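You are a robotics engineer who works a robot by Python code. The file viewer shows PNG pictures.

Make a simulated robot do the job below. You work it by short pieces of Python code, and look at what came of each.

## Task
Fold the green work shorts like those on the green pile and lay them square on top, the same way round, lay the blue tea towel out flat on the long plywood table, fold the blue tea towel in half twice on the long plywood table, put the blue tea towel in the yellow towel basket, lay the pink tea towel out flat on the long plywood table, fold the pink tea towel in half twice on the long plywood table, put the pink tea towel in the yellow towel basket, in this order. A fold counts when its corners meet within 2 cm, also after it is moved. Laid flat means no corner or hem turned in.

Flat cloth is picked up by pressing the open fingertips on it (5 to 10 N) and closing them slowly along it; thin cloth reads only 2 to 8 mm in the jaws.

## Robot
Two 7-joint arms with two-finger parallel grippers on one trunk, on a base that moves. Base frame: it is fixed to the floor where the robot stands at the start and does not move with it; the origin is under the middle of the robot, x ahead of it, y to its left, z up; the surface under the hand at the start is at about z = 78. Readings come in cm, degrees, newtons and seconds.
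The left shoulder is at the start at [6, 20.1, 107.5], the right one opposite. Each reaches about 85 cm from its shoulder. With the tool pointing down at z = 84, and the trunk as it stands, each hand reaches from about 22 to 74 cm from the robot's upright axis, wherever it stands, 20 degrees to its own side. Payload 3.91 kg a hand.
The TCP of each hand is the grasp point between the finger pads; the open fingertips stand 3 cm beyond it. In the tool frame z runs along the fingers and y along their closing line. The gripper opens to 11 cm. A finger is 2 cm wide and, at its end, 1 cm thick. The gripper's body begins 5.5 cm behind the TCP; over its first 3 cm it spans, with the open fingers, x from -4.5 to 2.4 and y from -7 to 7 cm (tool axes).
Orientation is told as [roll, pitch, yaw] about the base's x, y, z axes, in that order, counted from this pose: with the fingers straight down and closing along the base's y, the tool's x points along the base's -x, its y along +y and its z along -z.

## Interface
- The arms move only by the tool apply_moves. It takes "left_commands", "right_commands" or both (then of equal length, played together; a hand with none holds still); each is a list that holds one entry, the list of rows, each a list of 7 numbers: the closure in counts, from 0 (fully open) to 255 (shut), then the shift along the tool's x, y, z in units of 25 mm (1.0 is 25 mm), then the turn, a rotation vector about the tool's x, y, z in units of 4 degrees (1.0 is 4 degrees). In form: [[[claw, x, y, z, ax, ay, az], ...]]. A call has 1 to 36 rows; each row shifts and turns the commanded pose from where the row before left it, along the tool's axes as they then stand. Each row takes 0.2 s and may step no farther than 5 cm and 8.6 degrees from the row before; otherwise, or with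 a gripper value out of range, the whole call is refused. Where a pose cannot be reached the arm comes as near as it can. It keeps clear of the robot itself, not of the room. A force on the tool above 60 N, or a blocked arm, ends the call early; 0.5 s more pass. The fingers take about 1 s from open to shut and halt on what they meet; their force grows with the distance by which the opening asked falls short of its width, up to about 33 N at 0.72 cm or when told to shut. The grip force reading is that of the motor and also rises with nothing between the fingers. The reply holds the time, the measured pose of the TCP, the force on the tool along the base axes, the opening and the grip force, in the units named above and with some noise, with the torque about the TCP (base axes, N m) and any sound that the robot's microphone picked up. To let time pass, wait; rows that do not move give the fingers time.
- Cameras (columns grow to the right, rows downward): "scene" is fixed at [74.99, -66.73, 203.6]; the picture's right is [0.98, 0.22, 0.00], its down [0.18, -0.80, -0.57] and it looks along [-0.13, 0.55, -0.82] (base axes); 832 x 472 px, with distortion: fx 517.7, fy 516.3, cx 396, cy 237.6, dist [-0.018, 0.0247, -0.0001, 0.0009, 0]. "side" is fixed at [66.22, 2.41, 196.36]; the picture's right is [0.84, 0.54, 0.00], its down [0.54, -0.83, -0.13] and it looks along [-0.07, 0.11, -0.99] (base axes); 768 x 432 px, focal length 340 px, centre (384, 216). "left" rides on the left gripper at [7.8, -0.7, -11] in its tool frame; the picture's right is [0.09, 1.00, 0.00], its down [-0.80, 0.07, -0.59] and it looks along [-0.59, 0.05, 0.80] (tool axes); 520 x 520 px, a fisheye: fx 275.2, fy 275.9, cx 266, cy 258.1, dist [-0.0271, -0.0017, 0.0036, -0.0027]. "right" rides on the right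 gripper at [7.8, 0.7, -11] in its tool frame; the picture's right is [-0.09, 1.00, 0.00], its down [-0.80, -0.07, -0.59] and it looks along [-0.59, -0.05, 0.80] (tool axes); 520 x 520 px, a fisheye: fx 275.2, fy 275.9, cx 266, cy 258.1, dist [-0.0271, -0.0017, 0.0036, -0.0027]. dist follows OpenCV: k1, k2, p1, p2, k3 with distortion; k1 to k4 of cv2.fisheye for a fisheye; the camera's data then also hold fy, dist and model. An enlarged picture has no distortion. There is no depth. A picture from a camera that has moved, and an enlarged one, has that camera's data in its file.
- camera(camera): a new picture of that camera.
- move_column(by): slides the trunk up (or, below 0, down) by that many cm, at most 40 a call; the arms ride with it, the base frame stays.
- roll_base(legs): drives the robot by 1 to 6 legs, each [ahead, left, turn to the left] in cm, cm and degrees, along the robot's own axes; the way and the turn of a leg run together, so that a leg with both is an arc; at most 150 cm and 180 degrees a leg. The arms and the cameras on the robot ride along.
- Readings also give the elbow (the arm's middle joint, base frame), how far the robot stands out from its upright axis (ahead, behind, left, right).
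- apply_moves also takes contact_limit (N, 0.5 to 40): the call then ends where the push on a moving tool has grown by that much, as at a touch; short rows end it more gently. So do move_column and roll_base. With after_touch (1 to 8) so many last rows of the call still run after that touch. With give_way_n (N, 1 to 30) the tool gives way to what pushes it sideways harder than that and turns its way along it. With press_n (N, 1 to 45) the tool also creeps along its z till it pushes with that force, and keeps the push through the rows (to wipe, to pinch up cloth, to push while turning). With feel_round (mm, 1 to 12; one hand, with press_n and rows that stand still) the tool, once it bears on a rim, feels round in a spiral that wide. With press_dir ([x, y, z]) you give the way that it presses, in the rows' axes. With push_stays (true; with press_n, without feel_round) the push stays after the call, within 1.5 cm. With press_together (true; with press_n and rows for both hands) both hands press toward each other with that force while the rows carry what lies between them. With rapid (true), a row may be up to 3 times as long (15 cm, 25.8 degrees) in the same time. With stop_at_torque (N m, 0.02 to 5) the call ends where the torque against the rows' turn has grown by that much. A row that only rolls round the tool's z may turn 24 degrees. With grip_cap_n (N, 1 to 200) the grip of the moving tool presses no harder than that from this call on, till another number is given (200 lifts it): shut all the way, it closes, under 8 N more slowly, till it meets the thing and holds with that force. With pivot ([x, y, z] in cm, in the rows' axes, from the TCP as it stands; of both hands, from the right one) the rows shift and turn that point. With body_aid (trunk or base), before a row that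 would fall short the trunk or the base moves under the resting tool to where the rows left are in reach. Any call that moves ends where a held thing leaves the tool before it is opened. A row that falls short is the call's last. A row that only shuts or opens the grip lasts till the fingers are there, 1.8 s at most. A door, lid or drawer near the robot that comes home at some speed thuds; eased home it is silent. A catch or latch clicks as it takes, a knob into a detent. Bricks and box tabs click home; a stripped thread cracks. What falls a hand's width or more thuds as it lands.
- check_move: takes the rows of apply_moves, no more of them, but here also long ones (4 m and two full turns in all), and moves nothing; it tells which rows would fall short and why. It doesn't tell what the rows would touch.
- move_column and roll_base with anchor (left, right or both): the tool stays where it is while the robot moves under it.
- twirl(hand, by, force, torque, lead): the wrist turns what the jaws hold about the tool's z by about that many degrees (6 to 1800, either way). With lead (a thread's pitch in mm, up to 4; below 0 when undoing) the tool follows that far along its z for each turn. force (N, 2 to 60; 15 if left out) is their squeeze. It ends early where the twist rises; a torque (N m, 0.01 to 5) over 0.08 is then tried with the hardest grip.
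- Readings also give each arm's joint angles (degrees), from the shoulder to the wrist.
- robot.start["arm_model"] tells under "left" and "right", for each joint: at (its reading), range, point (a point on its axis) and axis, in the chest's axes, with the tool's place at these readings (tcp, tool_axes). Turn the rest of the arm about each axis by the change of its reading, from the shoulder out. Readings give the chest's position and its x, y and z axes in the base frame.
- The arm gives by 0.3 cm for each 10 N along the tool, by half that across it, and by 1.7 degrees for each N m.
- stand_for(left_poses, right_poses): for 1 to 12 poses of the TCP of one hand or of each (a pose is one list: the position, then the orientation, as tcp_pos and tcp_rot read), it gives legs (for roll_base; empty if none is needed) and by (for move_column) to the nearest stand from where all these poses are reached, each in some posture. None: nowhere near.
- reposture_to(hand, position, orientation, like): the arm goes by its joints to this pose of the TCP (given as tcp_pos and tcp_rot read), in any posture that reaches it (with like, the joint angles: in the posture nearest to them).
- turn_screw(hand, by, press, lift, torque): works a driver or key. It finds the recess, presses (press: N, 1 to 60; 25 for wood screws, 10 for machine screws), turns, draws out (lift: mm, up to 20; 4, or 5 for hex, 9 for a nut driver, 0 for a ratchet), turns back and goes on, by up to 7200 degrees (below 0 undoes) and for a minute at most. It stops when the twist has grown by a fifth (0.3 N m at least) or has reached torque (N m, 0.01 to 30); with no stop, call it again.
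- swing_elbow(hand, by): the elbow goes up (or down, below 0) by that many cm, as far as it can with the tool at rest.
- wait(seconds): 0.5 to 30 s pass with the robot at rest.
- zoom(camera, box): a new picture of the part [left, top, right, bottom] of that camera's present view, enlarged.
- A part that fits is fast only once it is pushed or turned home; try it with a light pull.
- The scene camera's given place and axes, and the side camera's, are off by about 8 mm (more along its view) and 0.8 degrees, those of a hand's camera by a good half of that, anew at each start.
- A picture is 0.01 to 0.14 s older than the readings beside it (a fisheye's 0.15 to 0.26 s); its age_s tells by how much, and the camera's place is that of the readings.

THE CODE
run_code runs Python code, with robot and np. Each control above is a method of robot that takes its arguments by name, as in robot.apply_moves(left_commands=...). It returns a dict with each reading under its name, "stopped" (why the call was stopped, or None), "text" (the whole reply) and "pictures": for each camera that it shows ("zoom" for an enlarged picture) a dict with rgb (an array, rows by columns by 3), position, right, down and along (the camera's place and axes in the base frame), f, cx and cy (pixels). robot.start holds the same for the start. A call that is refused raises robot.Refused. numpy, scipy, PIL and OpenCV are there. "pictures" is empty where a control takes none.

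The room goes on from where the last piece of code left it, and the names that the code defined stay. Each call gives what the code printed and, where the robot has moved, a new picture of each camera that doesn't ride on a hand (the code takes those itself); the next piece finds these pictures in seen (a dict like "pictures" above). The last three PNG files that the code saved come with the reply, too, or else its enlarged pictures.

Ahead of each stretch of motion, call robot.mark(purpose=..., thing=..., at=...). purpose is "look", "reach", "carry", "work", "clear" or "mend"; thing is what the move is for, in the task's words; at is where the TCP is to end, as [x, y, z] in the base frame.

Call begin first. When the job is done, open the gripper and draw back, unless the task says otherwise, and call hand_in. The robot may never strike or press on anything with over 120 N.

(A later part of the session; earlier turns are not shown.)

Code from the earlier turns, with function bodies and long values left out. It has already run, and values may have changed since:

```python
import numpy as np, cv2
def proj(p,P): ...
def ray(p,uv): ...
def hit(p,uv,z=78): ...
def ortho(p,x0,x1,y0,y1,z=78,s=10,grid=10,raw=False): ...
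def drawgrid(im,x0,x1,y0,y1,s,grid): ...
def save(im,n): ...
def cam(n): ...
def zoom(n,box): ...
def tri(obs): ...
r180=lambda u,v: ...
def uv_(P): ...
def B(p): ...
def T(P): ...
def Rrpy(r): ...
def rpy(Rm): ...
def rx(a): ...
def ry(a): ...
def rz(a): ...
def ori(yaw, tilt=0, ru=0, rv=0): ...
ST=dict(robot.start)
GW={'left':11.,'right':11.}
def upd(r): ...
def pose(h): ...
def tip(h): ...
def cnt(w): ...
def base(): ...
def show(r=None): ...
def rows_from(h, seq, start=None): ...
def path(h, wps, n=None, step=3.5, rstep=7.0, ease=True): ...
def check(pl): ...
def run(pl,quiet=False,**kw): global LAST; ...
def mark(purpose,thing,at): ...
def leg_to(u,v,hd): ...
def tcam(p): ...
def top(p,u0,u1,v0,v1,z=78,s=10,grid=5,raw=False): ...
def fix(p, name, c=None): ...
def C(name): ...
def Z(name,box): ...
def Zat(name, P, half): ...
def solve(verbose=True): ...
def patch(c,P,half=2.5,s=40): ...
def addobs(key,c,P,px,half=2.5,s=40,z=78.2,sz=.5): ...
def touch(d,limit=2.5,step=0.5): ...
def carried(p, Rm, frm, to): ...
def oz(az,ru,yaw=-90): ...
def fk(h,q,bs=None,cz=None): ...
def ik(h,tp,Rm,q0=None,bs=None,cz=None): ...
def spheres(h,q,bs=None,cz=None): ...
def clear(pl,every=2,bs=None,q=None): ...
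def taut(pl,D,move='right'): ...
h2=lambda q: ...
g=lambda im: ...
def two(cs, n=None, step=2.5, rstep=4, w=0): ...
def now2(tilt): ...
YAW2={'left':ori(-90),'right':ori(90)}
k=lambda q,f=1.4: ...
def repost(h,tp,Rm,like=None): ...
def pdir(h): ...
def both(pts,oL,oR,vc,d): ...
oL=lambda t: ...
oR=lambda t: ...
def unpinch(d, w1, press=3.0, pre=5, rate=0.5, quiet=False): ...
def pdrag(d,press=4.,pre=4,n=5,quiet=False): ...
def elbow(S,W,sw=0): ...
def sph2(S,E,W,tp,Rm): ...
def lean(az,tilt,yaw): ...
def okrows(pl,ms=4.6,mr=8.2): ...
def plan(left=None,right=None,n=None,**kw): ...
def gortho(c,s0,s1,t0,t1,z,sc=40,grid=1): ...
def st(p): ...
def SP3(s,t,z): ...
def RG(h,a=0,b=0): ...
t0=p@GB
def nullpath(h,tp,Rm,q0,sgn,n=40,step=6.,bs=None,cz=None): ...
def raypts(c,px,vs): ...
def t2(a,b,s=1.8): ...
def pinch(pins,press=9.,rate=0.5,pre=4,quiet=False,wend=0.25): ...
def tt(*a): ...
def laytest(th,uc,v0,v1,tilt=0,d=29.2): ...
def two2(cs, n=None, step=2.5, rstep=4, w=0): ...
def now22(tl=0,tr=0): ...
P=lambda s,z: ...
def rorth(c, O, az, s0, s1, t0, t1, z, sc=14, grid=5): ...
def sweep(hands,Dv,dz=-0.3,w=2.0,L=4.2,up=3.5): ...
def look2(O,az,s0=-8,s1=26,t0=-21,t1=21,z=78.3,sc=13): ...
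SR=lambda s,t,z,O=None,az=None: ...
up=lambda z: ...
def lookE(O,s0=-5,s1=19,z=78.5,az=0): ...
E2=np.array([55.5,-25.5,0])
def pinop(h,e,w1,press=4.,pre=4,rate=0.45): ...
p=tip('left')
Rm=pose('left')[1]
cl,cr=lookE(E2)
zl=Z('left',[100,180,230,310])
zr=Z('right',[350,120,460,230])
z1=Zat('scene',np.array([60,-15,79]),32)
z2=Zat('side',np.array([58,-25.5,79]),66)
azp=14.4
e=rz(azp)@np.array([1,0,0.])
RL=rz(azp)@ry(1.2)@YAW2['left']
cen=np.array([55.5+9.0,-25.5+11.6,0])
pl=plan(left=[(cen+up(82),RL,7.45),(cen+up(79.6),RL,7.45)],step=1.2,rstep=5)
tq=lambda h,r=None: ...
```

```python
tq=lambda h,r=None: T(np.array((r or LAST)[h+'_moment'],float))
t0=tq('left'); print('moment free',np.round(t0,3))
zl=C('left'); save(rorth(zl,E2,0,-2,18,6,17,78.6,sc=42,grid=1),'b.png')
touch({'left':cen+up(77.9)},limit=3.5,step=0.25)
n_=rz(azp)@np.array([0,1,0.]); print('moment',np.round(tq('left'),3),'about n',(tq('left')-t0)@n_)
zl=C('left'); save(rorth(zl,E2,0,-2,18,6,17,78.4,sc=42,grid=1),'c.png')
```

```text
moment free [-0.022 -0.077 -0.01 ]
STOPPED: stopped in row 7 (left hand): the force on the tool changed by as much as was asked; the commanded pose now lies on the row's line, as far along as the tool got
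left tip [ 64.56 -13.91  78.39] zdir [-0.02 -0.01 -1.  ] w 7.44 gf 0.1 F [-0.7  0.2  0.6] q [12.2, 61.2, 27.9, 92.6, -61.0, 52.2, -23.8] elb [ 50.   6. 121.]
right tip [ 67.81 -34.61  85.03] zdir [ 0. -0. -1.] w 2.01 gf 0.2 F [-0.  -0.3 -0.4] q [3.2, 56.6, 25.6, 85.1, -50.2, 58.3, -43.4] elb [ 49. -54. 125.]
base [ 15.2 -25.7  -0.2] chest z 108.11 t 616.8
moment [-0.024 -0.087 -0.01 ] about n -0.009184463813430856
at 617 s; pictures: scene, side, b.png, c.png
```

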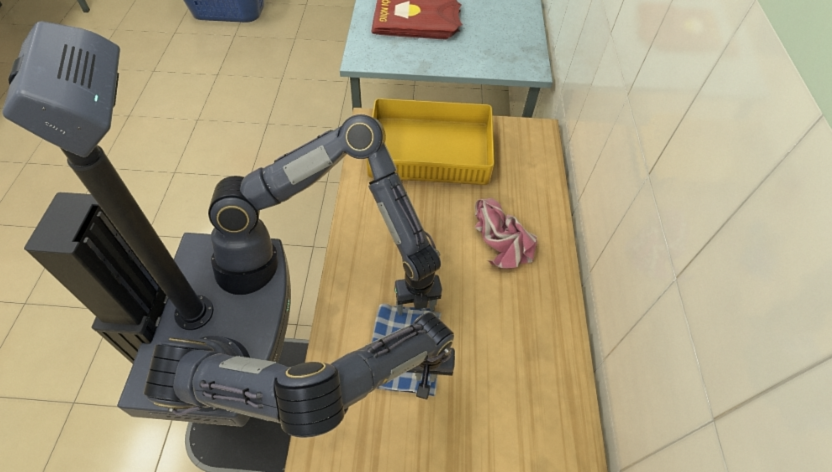

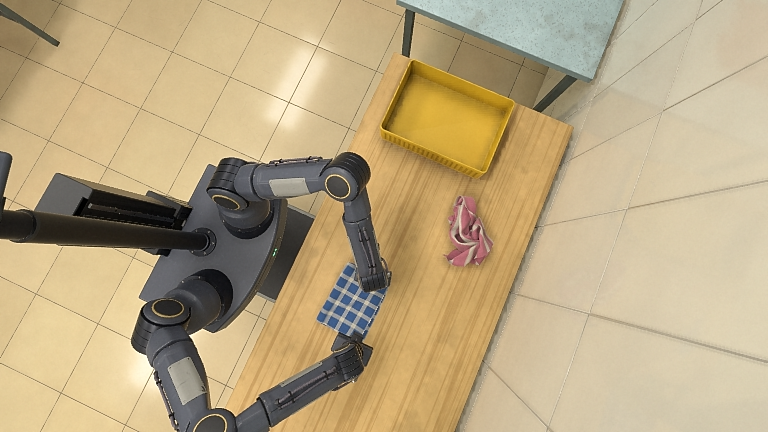

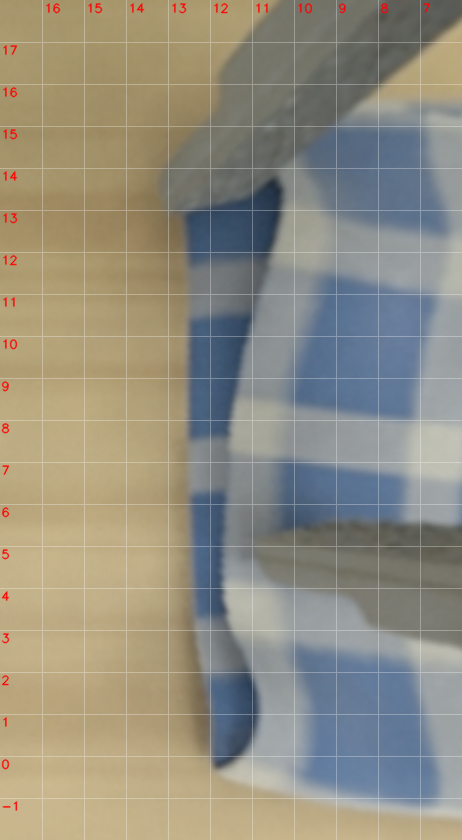

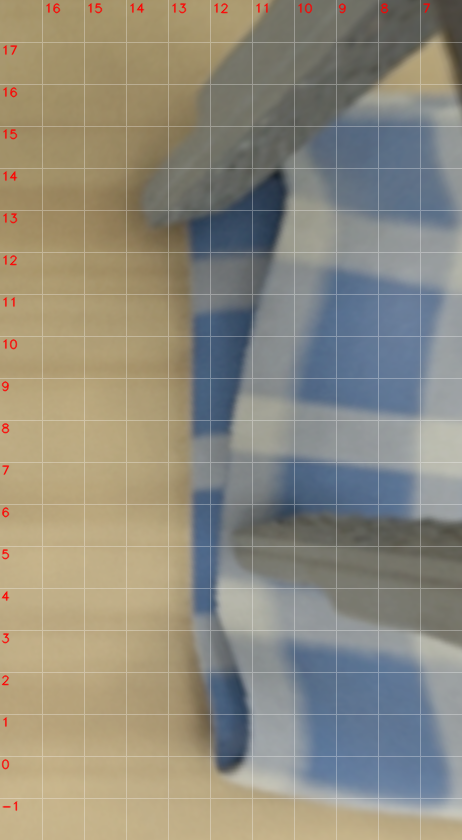

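```python
def pinop(h,e,w1,press=4.,pre=4,rate=0.45):
    # the finger on the +e side stays, the other one moves
    p=tip(h); Rm=pose(h)[1]; w0=GW[h]; s=[(p,Rm,w0)]*pre
    wm=max(w1,1.3); n=max(1,int(np.ceil(abs(w0-wm)/rate))); ws=list(np.linspace(w0,wm,n+1)[1:]); wa=[w0]+ws
    if w1<wm: ws+=[w1]*4; wa+=[(wm+w1)/2,w1,w1]
    else: ws+=[w1]*2; wa+=[w1]
    s+=[(p+np.asarray(e)*(w0-a)/2,Rm,w) for w,a in zip(ws,wa)]
    return run({h:s},press_n=press,press_dir=[float(x) for x in pdir(h)])
pinop('left',e,10.05,press=5.)
print('moment about n',(tq('left')-t0)@n_)
cl,cr=lookE(E2)
save(np.hstack([g(cl['rgb']),g(cr['rgb'])]),'c.png')
```

```text
left tip [ 63.42 -14.24  78.31] zdir [-0.01 -0.   -1.  ] w 10.01 gf 0.1 F [1.4 0.7 5.2] q [11.3, 60.2, 27.0, 95.6, -62.4, 50.2, -20.5] elb [ 50.   6. 122.]
right tip [ 67.8  -34.61  85.05] zdir [ 0. -0. -1.] w 2.01 gf 0.2 F [-0.  -0.1 -0.3] q [3.2, 56.6, 25.6, 85.1, -50.2, 58.3, -43.4] elb [ 49. -54. 125.]
base [ 15.2 -25.7  -0.2] chest z 108.12 t 619.8
moment about n -0.03291719396720876
at 620 s; pictures: scene, side, a.png, b.png, c.png
```

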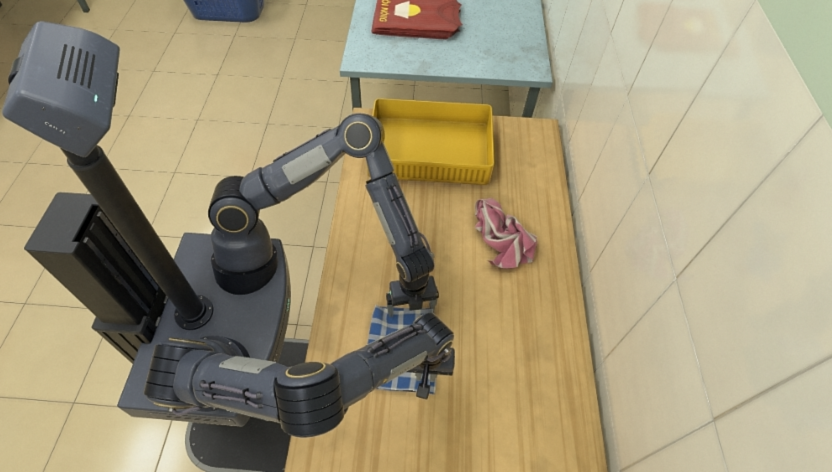

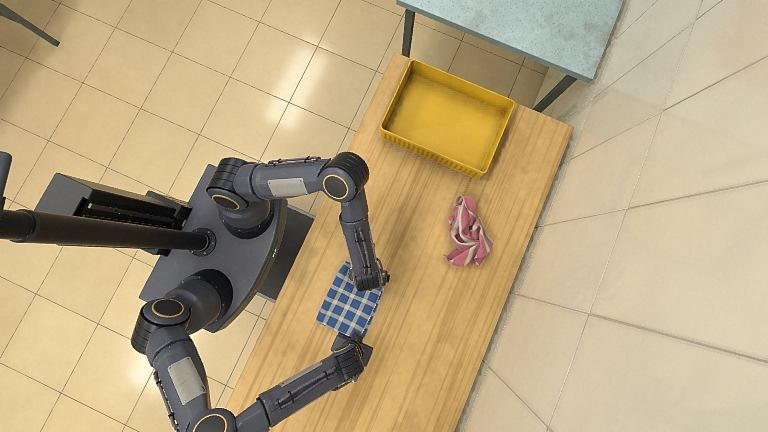

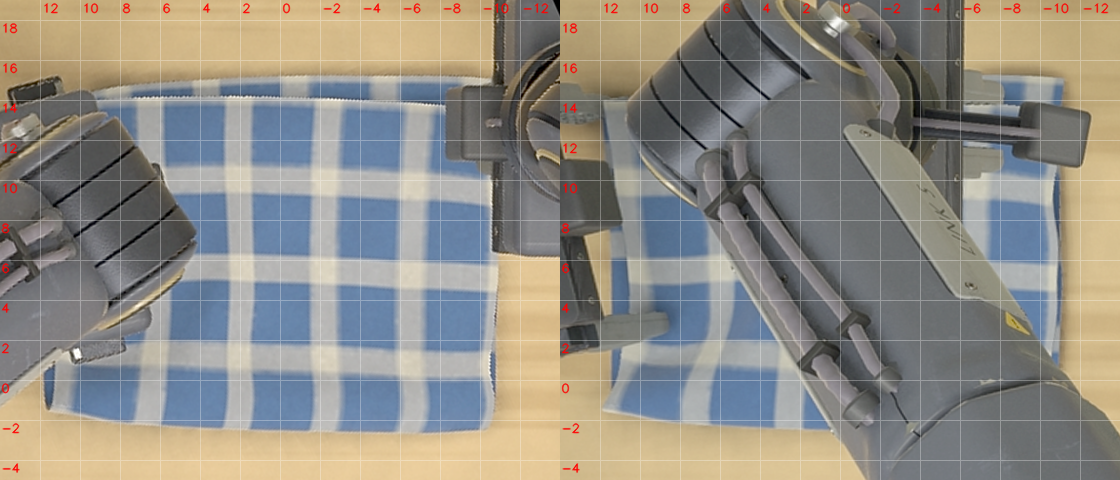

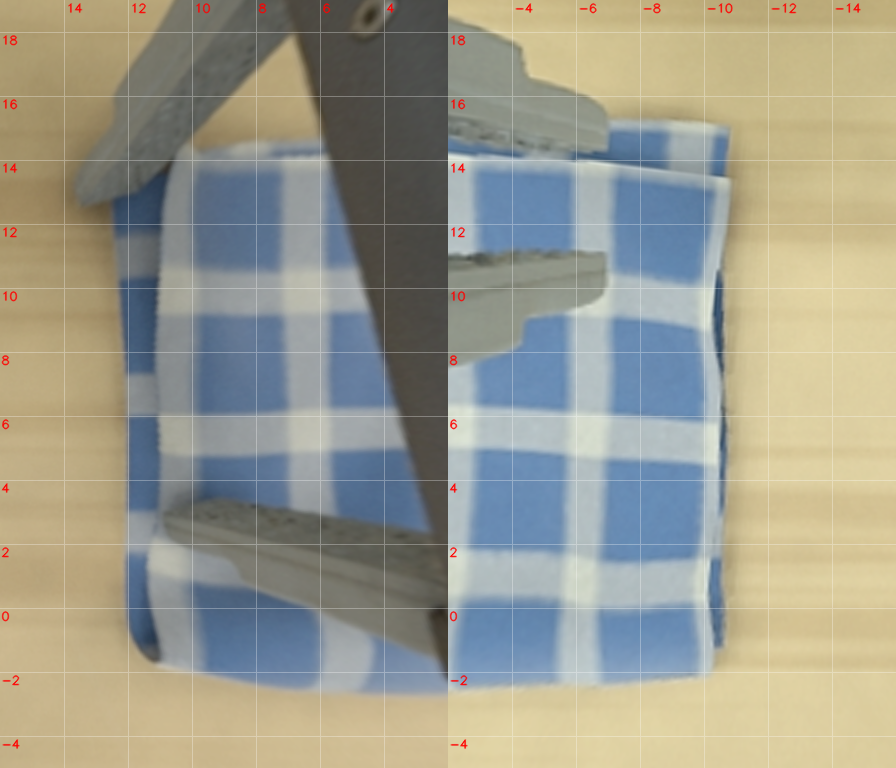

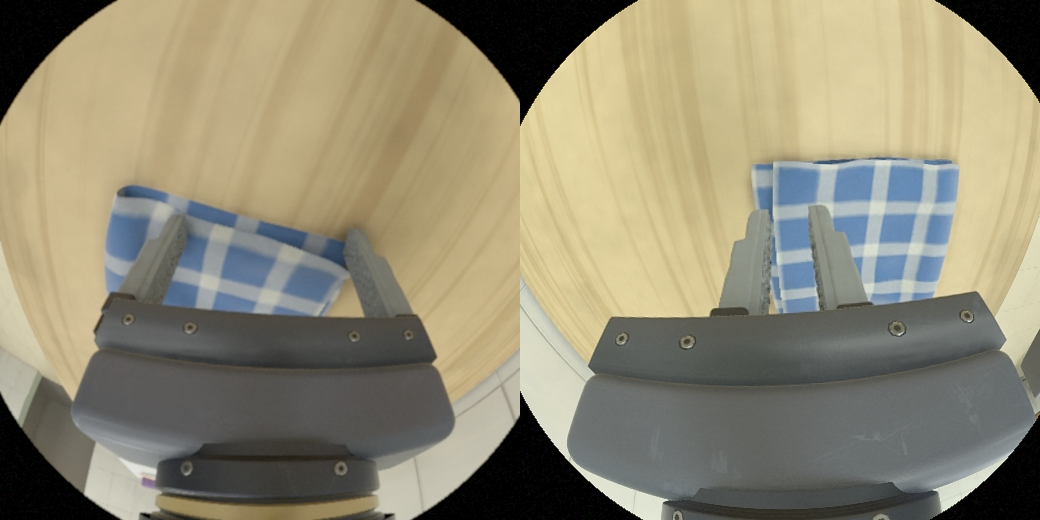

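```python
p=tip('left'); Rm=pose('left')[1]
RR=ry(0.8)@YAW2['right']; cr_=np.array([55.5+12.5,-25.5-9.4,0])
pl=plan(left=[(p+up(2.5),Rm,10.05),(p+up(6.0)+np.array([0,1.0,0]),YAW2['left'],8.0)],right=[(cr_+up(82),RR,4.0),(cr_+up(80.0),RR,4.0)],step=1.2)
run(pl)
cl,cr=lookE(E2)
zr=Z('right',[140,90,400,350]); save(rorth(zr,E2,0,7,18,-14,-5,78.5,sc=60,grid=1),'c.png')
```

```text
left tip [ 63.26 -13.24  84.1 ] zdir [-0.01 -0.   -1.  ] w 7.9 gf 0.0 F [-0.3 -0.2  0. ] q [13.6, 53.2, 32.8, 97.4, -58.3, 56.8, -37.9] elb [ 47.   7. 125.]
right tip [ 67.98 -34.92  80.01] zdir [-0.01 -0.   -1.  ] w 4.0 gf 0.0 F [0.  0.2 0.1] q [3.9, 62.3, 22.8, 83.5, -52.5, 54.1, -43.5] elb [ 51. -53. 122.]
base [ 15.2 -25.7  -0.2] chest z 108.12 t 622.0
at 622 s; pictures: scene, side, a.png, b.png, c.png
```

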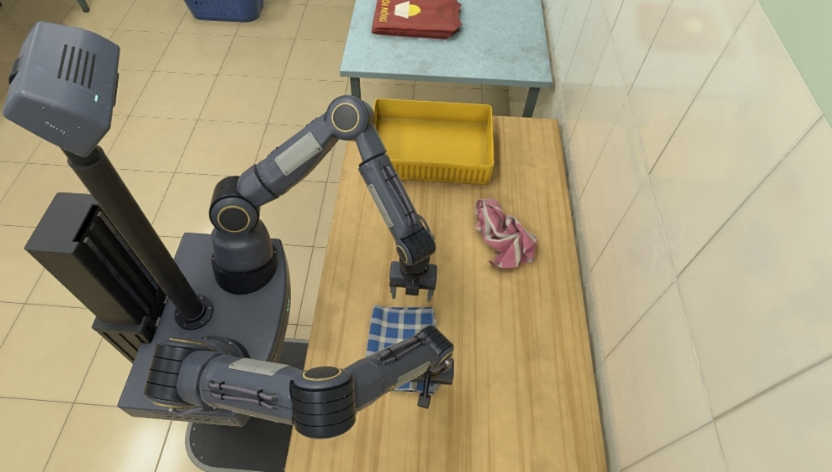

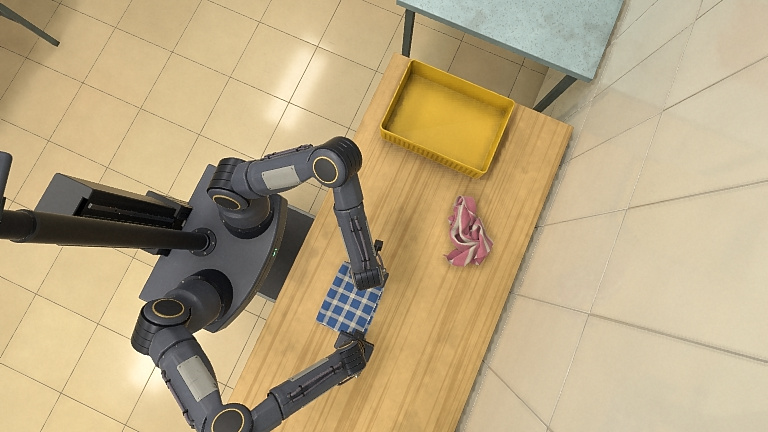

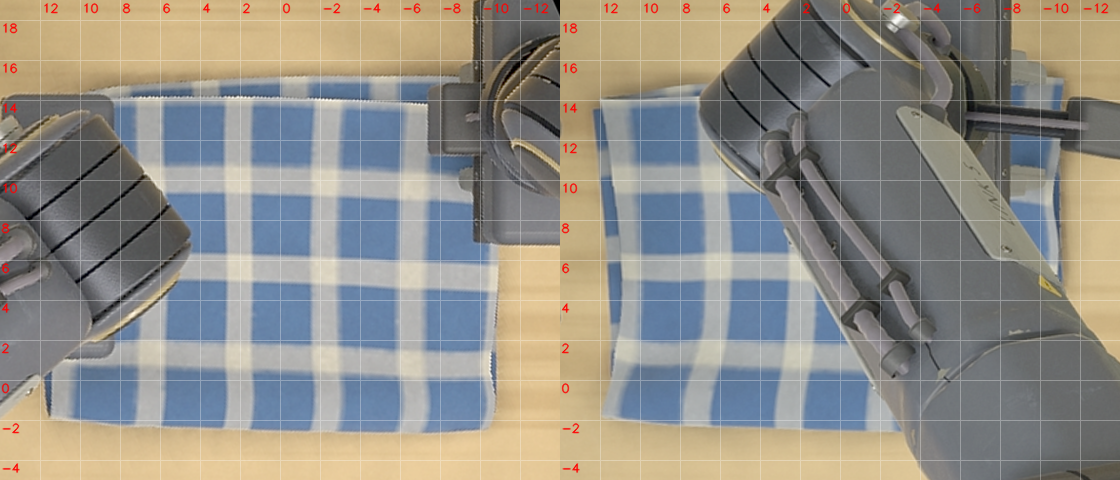

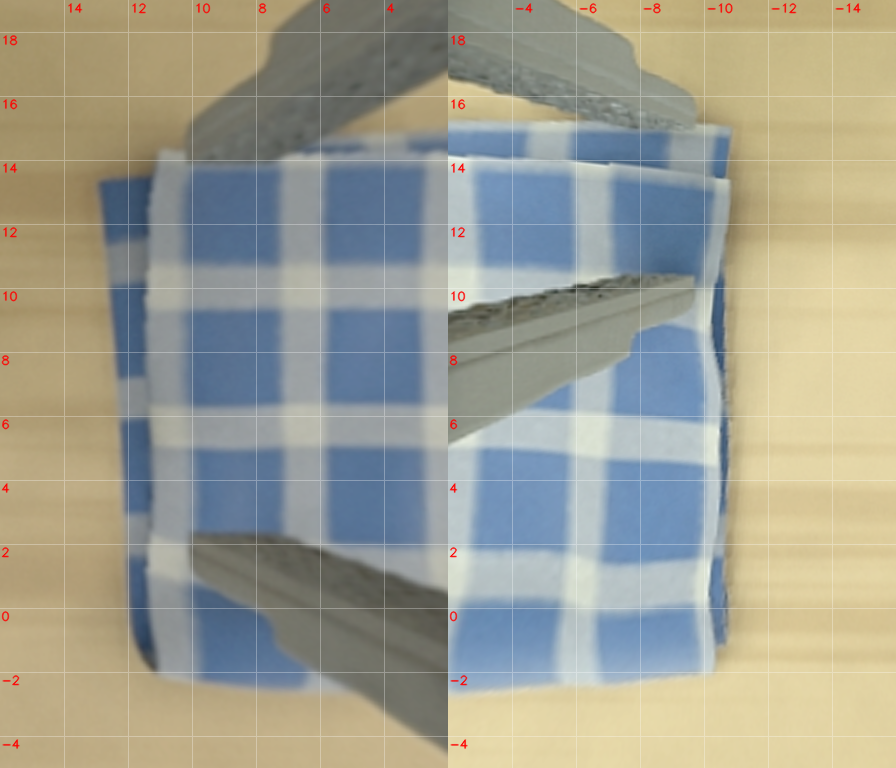

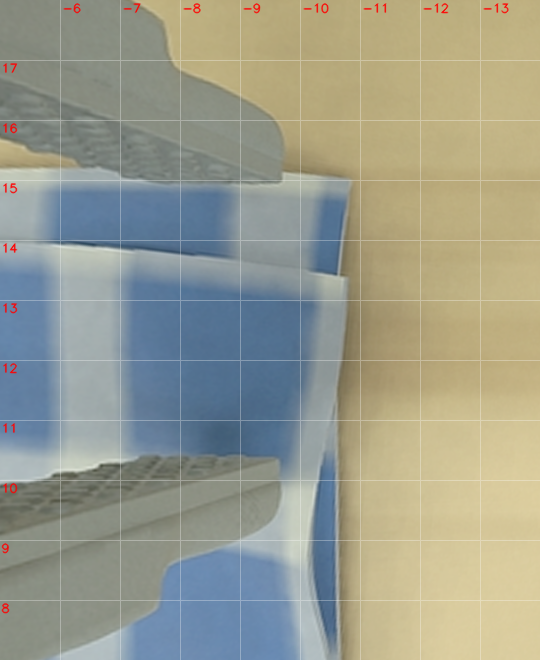

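```python
azp=104.5; e=rz(azp)@np.array([1,0,0.]); RL=rz(azp-180)@ry(-3.0)@YAW2['left']
print(np.round(RL[:,2],3),np.round(e,2))
pin=np.array([55.5+12.2,-25.5+12.35,0]); cen=pin-2.15*e
mark('mend','blue tea towel',cen+up(78.4))
pl=plan(left=[(cen+up(82.5),rz(-55)@YAW2['left'],4.3),(cen+up(80.2),RL,4.3)],step=1.4,rstep=7); print(check(pl)['text'][:100]); 
pl2=dict(pl,right=[(tip('right'),pose('right')[1],4.0)]*len(pl['left'])); clear(pl2,3)
run(pl); t0=tq('left')
zl=C('left'); save(rorth(zl,E2,0,6,19,5,17,78.6,sc=50,grid=1),'b.png'); save(g(zl['rgb']),'c.png')
```

```text
[ 0.013 -0.051 -0.999] [-0.25  0.97  0.  ]
13 rows: every row is in reach
every row is in reach
row, arm-arm gap, ik err [(0, 10.6, 0.0), (3, 9.5, 0.0), (6, 8.3, 0.0), (9, 6.9, 0.0), (12, 6.7, 0.0)]
{'left': array([  18.,   67.,   41.,   85.,  -68.,   61., -114.]), 'right': array([  4.,  63.,  23.,  83., -52.,  54., -44.])}
left tip [ 68.23 -15.2   80.15] zdir [ 0.01 -0.05 -1.  ] w 4.31 gf 0.1 F [-0.  -0.1 -0.2] q [18.4, 66.6, 41.8, 86.1, -69.1, 61.1, -113.8] elb [ 51.   8. 118.]
right tip [ 67.97 -34.91  80.02] zdir [-0.01 -0.   -1.  ] w 4.0 gf 0.0 F [0.  0.2 0. ] q [3.9, 62.4, 22.8, 83.5, -52.5, 54.0, -43.4] elb [ 51. -53. 122.]
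base [ 15.2 -25.7  -0.2] chest z 108.18 t 625.1
at 625 s; pictures: scene, side, b.png, c.png
```

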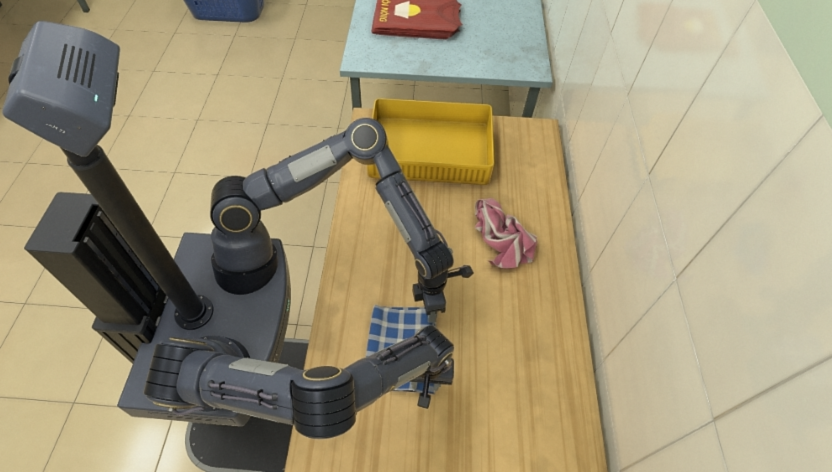

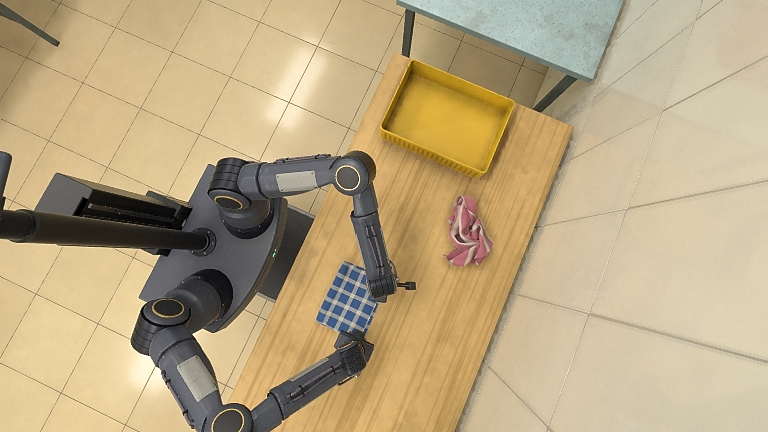

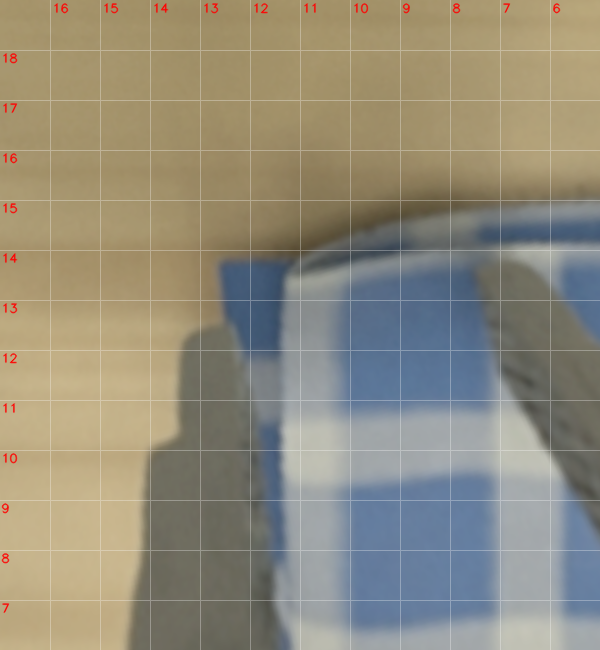

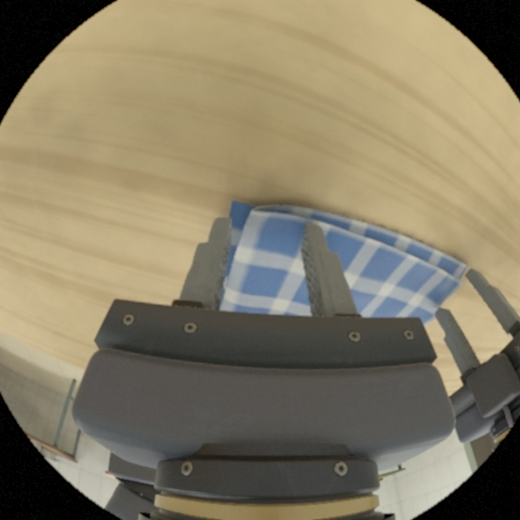

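```python
cen=cen-0.05*e
pl={'left':[(cen+up(79.8),RL,4.3),(cen+up(79.3),RL,4.3),(cen+up(79.0),RL,4.3)]}; run(pl,quiet=True)
touch({'left':cen+up(77.9)},limit=2.5,step=0.25)
pinop('left',e,2.8,press=4.5)
n_=np.cross([0,0,1],e); print('moment about n',(tq('left')-t0)@n_)
zl=C('left'); b1=rorth(zl,E2,0,6,19,5,17,78.5,sc=45,grid=1)
p=tip('left'); Rm=pose('left')[1]
run(plan(left=[(p+up(2.0),Rm,2.8),(p+up(5.0)+np.array([0,0.5,0]),rz(-55)@YAW2['left'],2.8)],step=1.0,rstep=5))
zl=C('left'); b2=rorth(zl,E2,0,6,19,5,17,78.6,sc=45,grid=1); save(np.hstack([b1,b2]),'b.png')
z2=Zat('side',np.array([62,-25.5,78.5]),95); z1=Zat('scene',np.array([62,-25.5,78.5]),110)
save(np.hstack([rorth(z2,E2,0,-5,19,-14,14,78.5,sc=20,grid=2),rorth(z1,E2,0,-5,19,-14,14,78.5,sc=20,grid=2)]),'a.png')
zr=Z('right',[140,90,400,350]); save(rorth(zr,E2,0,7,18,-14,-5,78.5,sc=60,grid=1),'c.png')
```

```text
STOPPED: stopped in row 5 (left hand): the force on the tool changed by as much as was asked; the commanded pose now lies on the row's line, as far along as the tool got
left tip [ 68.28 -15.3   78.43] zdir [ 0.01 -0.05 -1.  ] w 4.31 gf 0.1 F [0.  0.1 1.3] q [18.2, 68.4, 40.3, 85.4, -70.1, 59.5, -113.1] elb [ 51.   8. 116.]
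right tip [ 67.97 -34.91  80.02] zdir [-0.01 -0.   -1.  ] w 4.0 gf 0.0 F [ 0.2 -0.   0. ] q [3.9, 62.4, 22.8, 83.5, -52.5, 54.0, -43.4] elb [ 51. -53. 122.]
base [ 15.2 -25.7  -0.2] chest z 108.18 t 627.5
left tip [ 68.09 -14.63  78.4 ] zdir [ 0.01 -0.05 -1.  ] w 2.76 gf 0.7 F [ 0.  -1.7  4.2] q [19.0, 67.8, 40.1, 86.2, -70.1, 59.0, -113.6] elb [ 51.   8. 117.]
right tip [ 67.97 -34.92  80.02] zdir [-0.01 -0.   -1.  ] w 4.0 gf 0.0 F [ 0.2  0.2 -0.4] q [3.9, 62.4, 22.8, 83.5, -52.5, 54.0, -43.5] elb [ 51. -53. 122.]
base [ 15.2 -25.7  -0.2] chest z 108.18 t 630.1
moment about n 0.06697971426008227
left tip [ 68.05 -14.01  83.19] zdir [-0.  0. -1.] w 2.73 gf 0.0 F [-0.3  0.   0. ] q [15.3, 61.5, 38.9, 86.1, -63.8, 63.9, -95.0] elb [ 50.   7. 121.]
right tip [ 67.97 -34.92  80.02] zdir [-0.01 -0.   -1.  ] w 4.0 gf 0.0 F [ 0.3  0.2 -0.1] q [3.9, 62.4, 22.8, 83.5, -52.5, 54.0, -43.4] elb [ 51. -53. 122.]
base [ 15.2 -25.7  -0.2] chest z 108.18 t 632.2
at 632 s; pictures: scene, side, b.png, a.png, c.png
```

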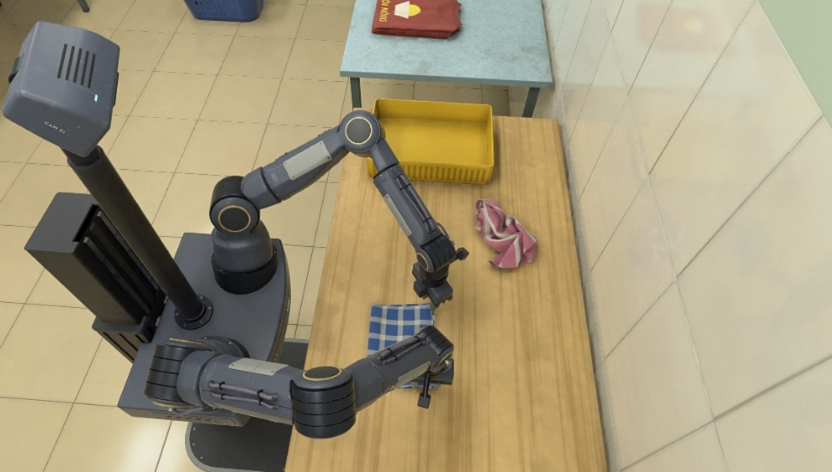

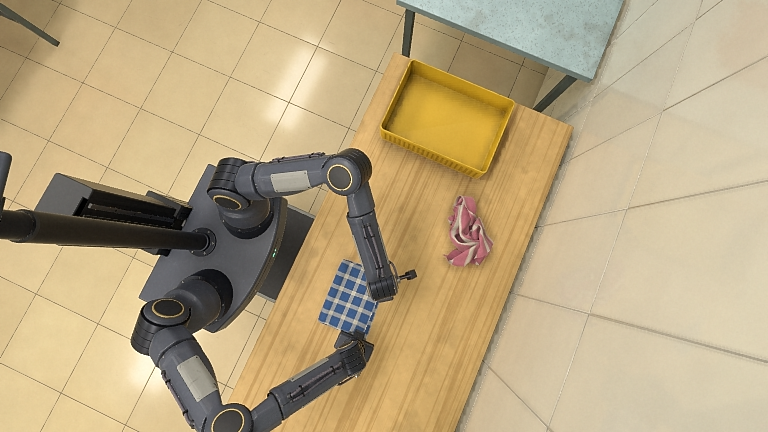

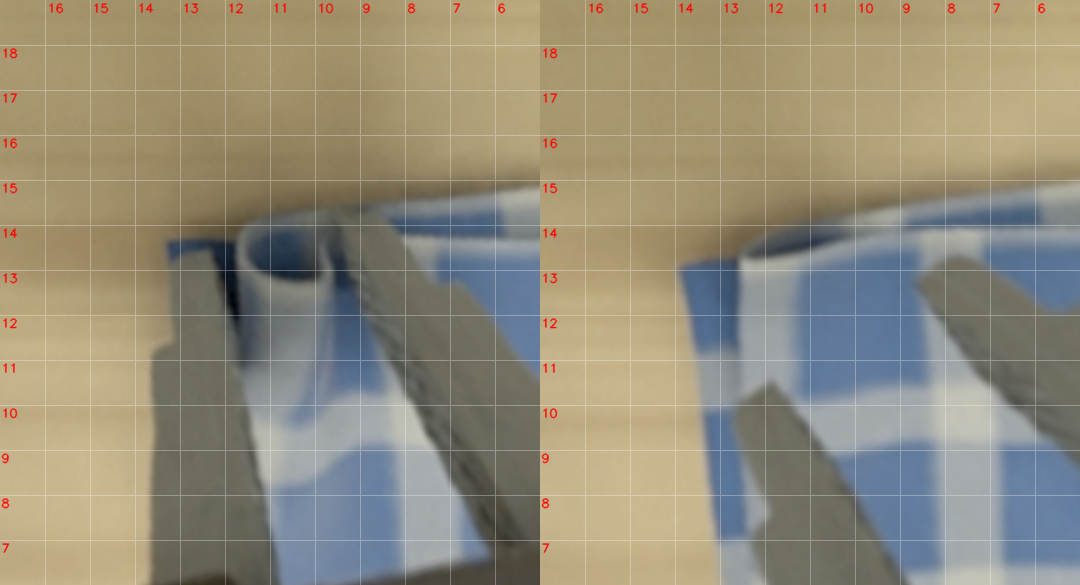

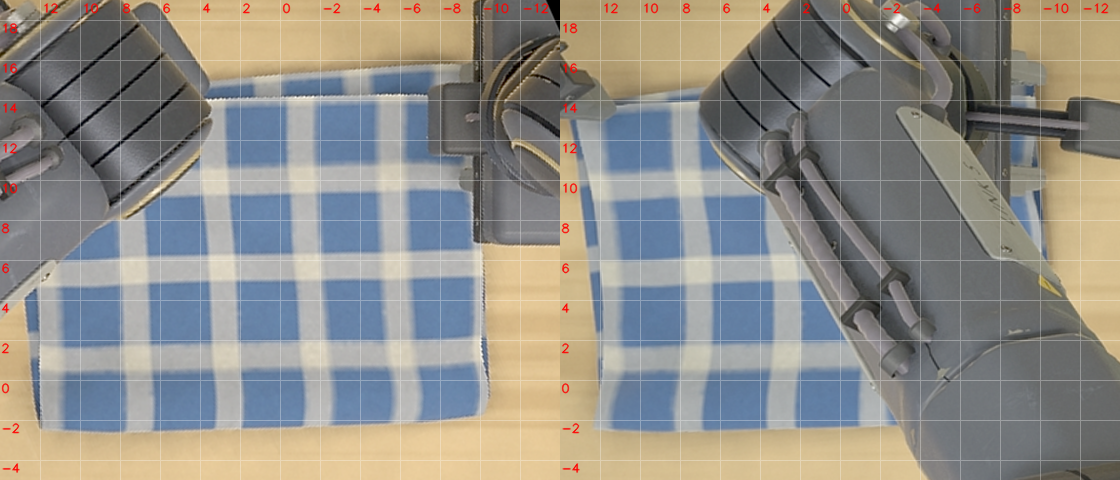

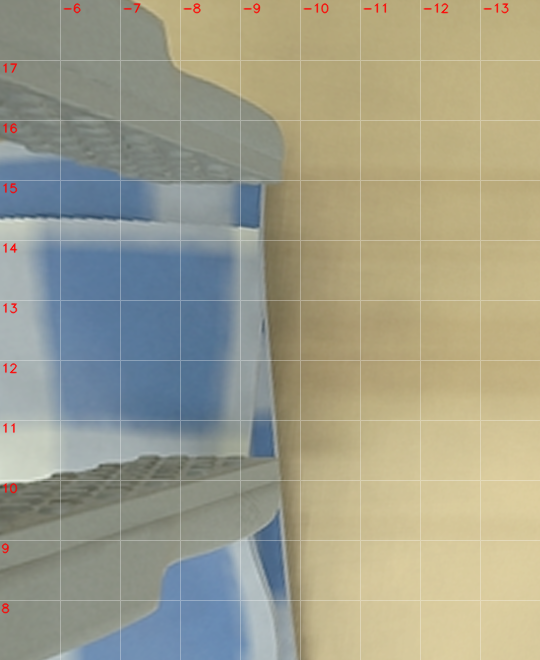

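```python
azp=3; e=rz(azp)@np.array([1,0,0.]); RR=rz(azp)@ry(5.0)@YAW2['right']
pin=np.array([55.5+15.0,-25.5-7.9,0]); cen=pin-1.55*e
mark('mend','blue tea towel',cen+up(78.4))
pl=plan(right=[(cen+up(79.9),RR,3.1),(cen+up(79.0),RR,3.1)],step=0.6,rstep=2); run(pl,quiet=True); t0=tq('right')
touch({'right':cen+up(77.9)},limit=2.5,step=0.25)
zr=Z('right',[140,90,400,350]); b1=rorth(zr,E2,0,7,18,-13,-5,78.4,sc=50,grid=1)
pinop('right',e,1.8,press=4.5)
n_=np.cross([0,0,1],e); print('moment about n',(tq('right')-t0)@n_)
zr=Z('right',[140,90,400,350]); b2=rorth(zr,E2,0,7,18,-13,-5,78.4,sc=50,grid=1)
save(np.hstack([b1,b2]),'b.png'); save(g(zr['rgb']),'c.png')
```

```text
STOPPED: stopped in row 5 (right hand): the force on the tool changed by as much as was asked; the commanded pose now lies on the row's line, as far along as the tool got
left tip [ 68.07 -14.01  83.18] zdir [-0.  0. -1.] w 2.73 gf 0.0 F [-0.3 -0.2 -0.1] q [15.3, 61.6, 38.9, 86.0, -63.8, 63.9, -95.2] elb [ 50.   7. 121.]
right tip [ 68.93 -33.5   78.49] zdir [-0.08 -0.   -1.  ] w 3.1 gf 0.0 F [ 0.7 -0.1  0.8] q [3.0, 68.1, 24.0, 75.1, -50.0, 59.5, -50.1] elb [ 52. -52. 119.]
base [ 15.2 -25.7  -0.2] chest z 108.17 t 635.5
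left tip [ 68.07 -14.    83.18] zdir [-0.  0. -1.] w 2.73 gf 0.1 F [-0.4 -0.   0. ] q [15.3, 61.6, 38.9, 86.0, -63.8, 63.9, -95.2] elb [ 50.   7. 121.]
right tip [ 69.59 -33.42  78.42] zdir [-0.09  0.   -1.  ] w 1.64 gf 1.4 F [-1.4 -0.4  3.8] q [2.9, 69.2, 24.1, 72.6, -49.3, 60.9, -51.5] elb [ 52. -52. 119.]
base [ 15.2 -25.7  -0.2] chest z 108.18 t 637.6
moment about n 0.02575630526393446
at 638 s; pictures: scene, side, b.png, c.png
```

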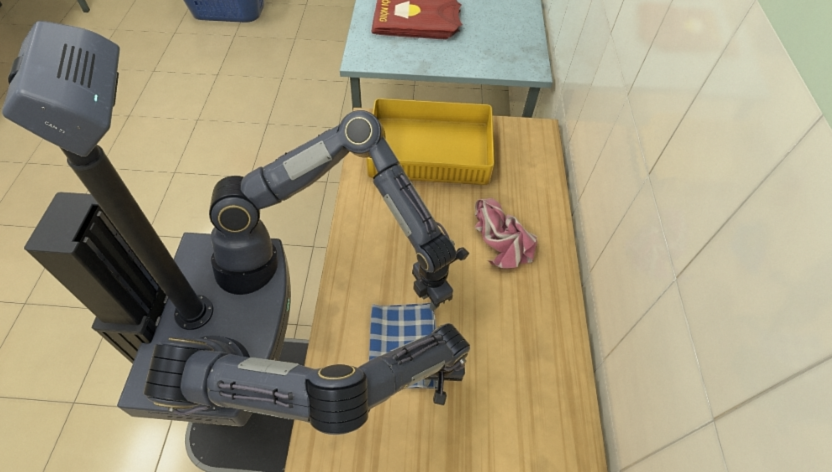

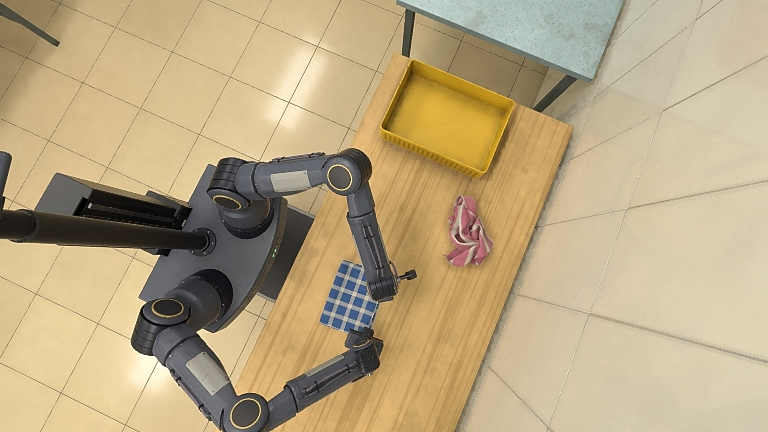

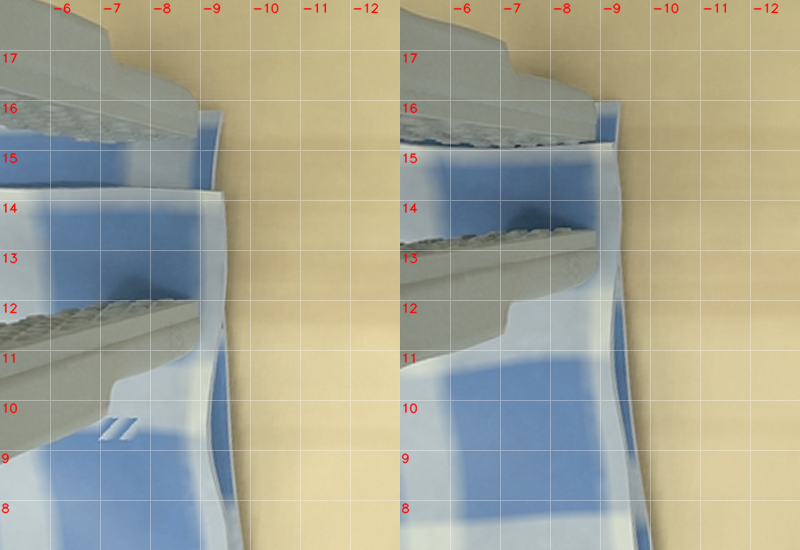

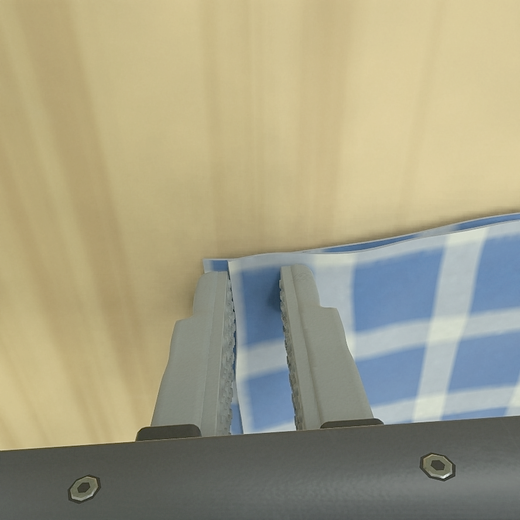

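```python
mark('clear','blue tea towel',(36,-24.5,85))
p=tip('right'); Rm=pose('right')[1]
pl=plan(left=[((68,-14.5,85),rz(-25)@YAW2['left'],1.5),((68.0,-16.4,86),YAW2['left'],1.5)],right=[(p+up(2.5),Rm,1.8),((68.0,-34.6,86),YAW2['right'],1.5)],step=1.2,rstep=7)
run(pl,quiet=True)
upd(robot.roll_base(legs=[leg_to(-18,-24.5,0)])); show()
upd(robot.wait(seconds=1.0))
z2=Zat('side',np.array([62,-24,78.5]),80); z1=Zat('scene',np.array([62,-24,78.5]),95)
save(np.hstack([rorth(z2,E2,0,-5,19,-13,16,78.5,sc=20,grid=2),rorth(z1,E2,0,-5,19,-13,16,78.5,sc=20,grid=2)]),'a.png')
zz=Zat('scene',np.array([64,-34,78.5]),42); save(g(zz['rgb']),'b.png')
zz=Zat('side',np.array([63,-14,78.5]),36); save(g(zz['rgb']),'c.png')
```

```text
left tip [ 34.96 -15.12  86.05] zdir [-0. -0. -1.] w 1.64 gf 0.0 F [-0.1  0.2 -0.1] q [7.6, 57.3, 32.6, 85.0, -54.9, 62.6, -41.8] elb [ 16.   5. 124.]
right tip [ 35.02 -33.31  85.8 ] zdir [ 0. -0. -1.] w 1.64 gf 0.1 F [ 0.2 -0.  -0.1] q [2.2, 55.8, 24.7, 84.7, -48.9, 58.6, -44.8] elb [ 16. -52. 126.]
base [-18.5 -24.2  -0.1] chest z 108.19 t 642.6
at 644 s; pictures: scene, side, a.png, b.png, c.png
```

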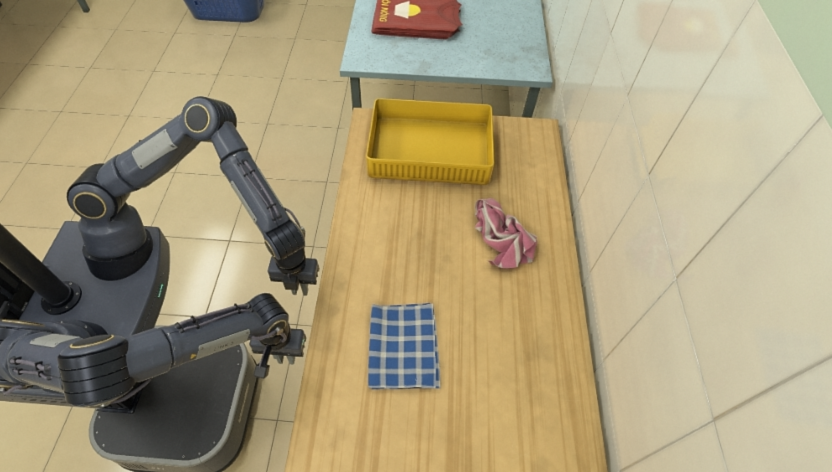

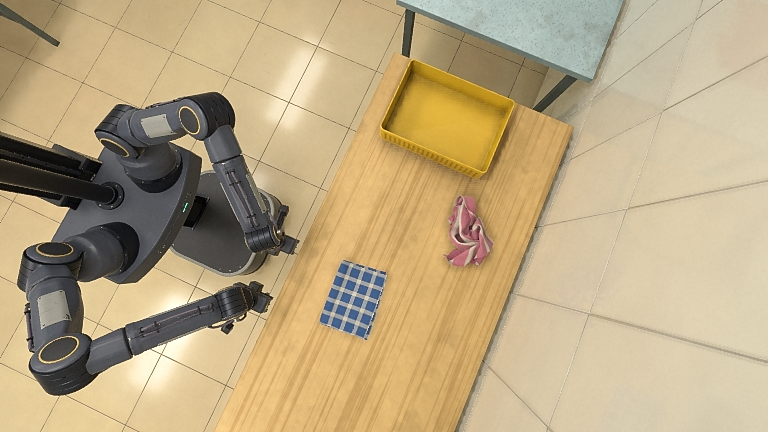

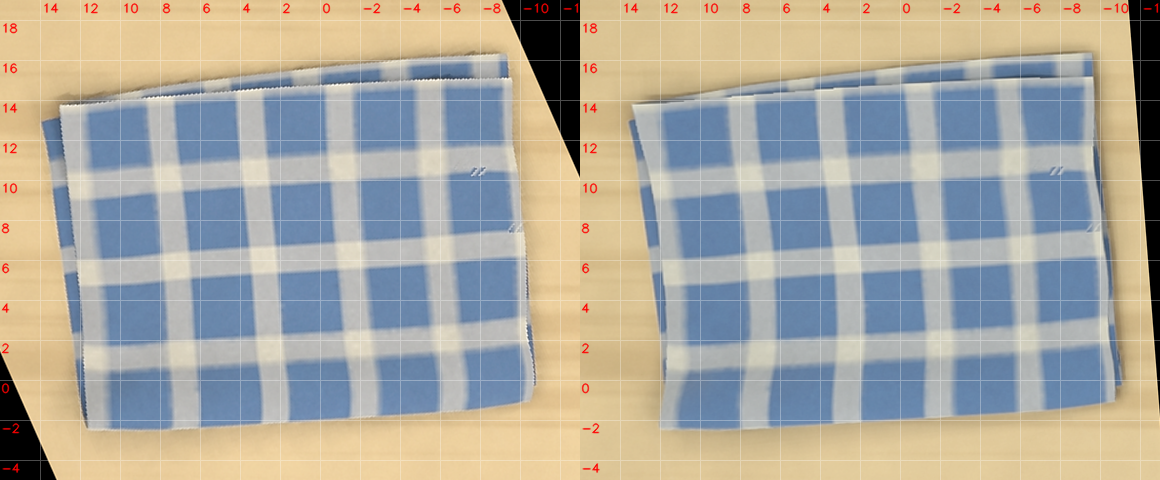

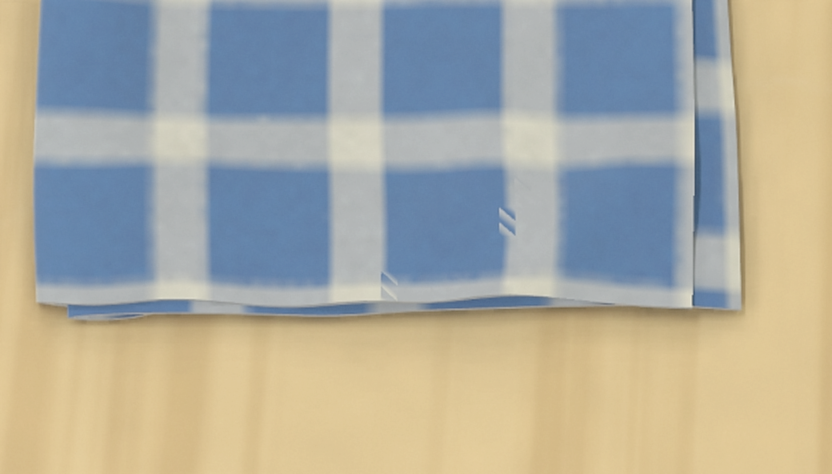

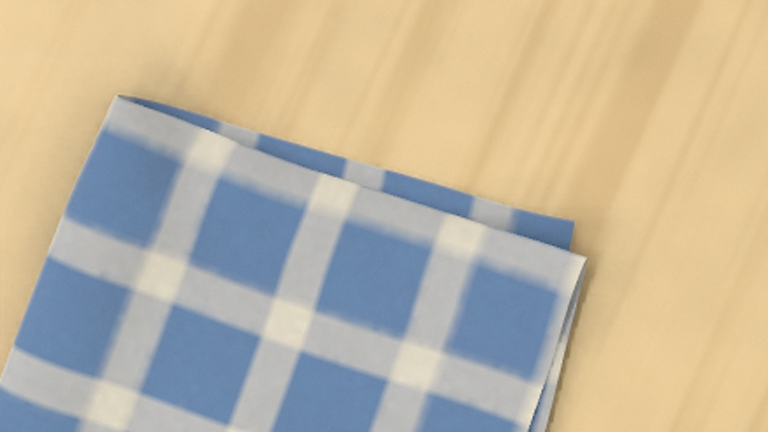

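```python
mark('reach','blue tea towel',(59.3,-24.5,78.8))
Rl=ry(-28)@YAW2['left']; Rr=ry(-28)@YAW2['right']
pL=np.array([58.8,-15.6,0]); pR=np.array([59.85,-33.4,0])
pl=plan(left=[((50,-15.4,84.5),ry(-20)@YAW2['left'],0),(pL+up(80.5),Rl,0),(pL+up(79.6),Rl,0)],right=[((51,-33.4,84.5),ry(-20)@YAW2['right'],0),(pR+up(80.5),Rr,0),(pR+up(79.6),Rr,0)],step=2.2)
print(check(pl)['text'][:200]); q=clear(pl,4)
# later poses
p2=two2([((59.3,-24.5,78.8),3,28,28,17.8),((40.2,-24.5,78.8),0,28,28,17.8),((33,-24.5,81),0,65,65,18),((37.3,-24.5,78.35),0,65,65,18)],step=2,rstep=5); q=clear(p2,3,q=q)
for h in q: print(np.round(fk(h,q[h])[2]))
run(pl)
cl=C('left'); cr=C('right'); save(np.hstack([g(cl['rgb']),g(cr['rgb'])]),'c.png')
```

```text
15 rows: every row is in reach
every row is in reach
row, arm-arm gap, ik err [(0, 6.1, 0.0), (4, 6.1, 0.0), (8, 6.0, 0.0), (12, 5.9, 0.0), (14, 5.8, 0.0)]
{'left': array([  0.,  86.,  28.,  35., -68.,  46., -56.]), 'right': array([ -2.,  88.,  22.,  29., -58.,  46., -62.])}
row, arm-arm gap, ik err [(0, 5.8, 0.0), (3, 5.8, 0.0), (6, 5.8, 0.0), (9, 5.8, 0.0), (12, 5.8, 0.0), (15, 6.0, 0.0), (18, 6.0, 0.0), (21, 6.0, 0.0)]
{'left': array([  -7.,   76.,    0.,  111., -164.,   74.,   70.]), 'right': array([  -9.,   76.,   -3.,  112., -164.,   73.,   73.])}
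[[-13. -10.  93.]
 [-13.  -4. 108.]
 [ -3.  -4. 111.]
 [ 20.  -5. 118.]
 [ 19.  -9. 108.]
 [ 16. -16.  88.]
 [ 22. -15.  85.]]
[[-13. -39.  93.]
 [-13. -44. 108.]
 [ -3. -44. 111.]
 [ 20. -42. 118.]
 [ 18. -39. 108.]
 [ 16. -33.  88.]
 [ 22. -33.  85.]]
left tip [ 58.83 -15.64  79.61] zdir [ 0.47  0.   -0.88] w 0.0 gf 26.2 F [ 0.3  0.7 -0.5] q [0.9, 83.0, 26.1, 40.4, -68.2, 44.7, -53.1] elb [ 22.  -2. 112.]
right tip [ 59.87 -33.42  79.64] zdir [ 0.47  0.   -0.88] w 0.0 gf 25.5 F [-0.4  0.1 -0.3] q [-1.9, 84.5, 19.4, 34.7, -57.8, 44.1, -58.8] elb [ 22. -45. 112.]
base [-18.5 -24.2  -0.1] chest z 108.19 t 647.1
at 647 s; pictures: scene, side, c.png
```

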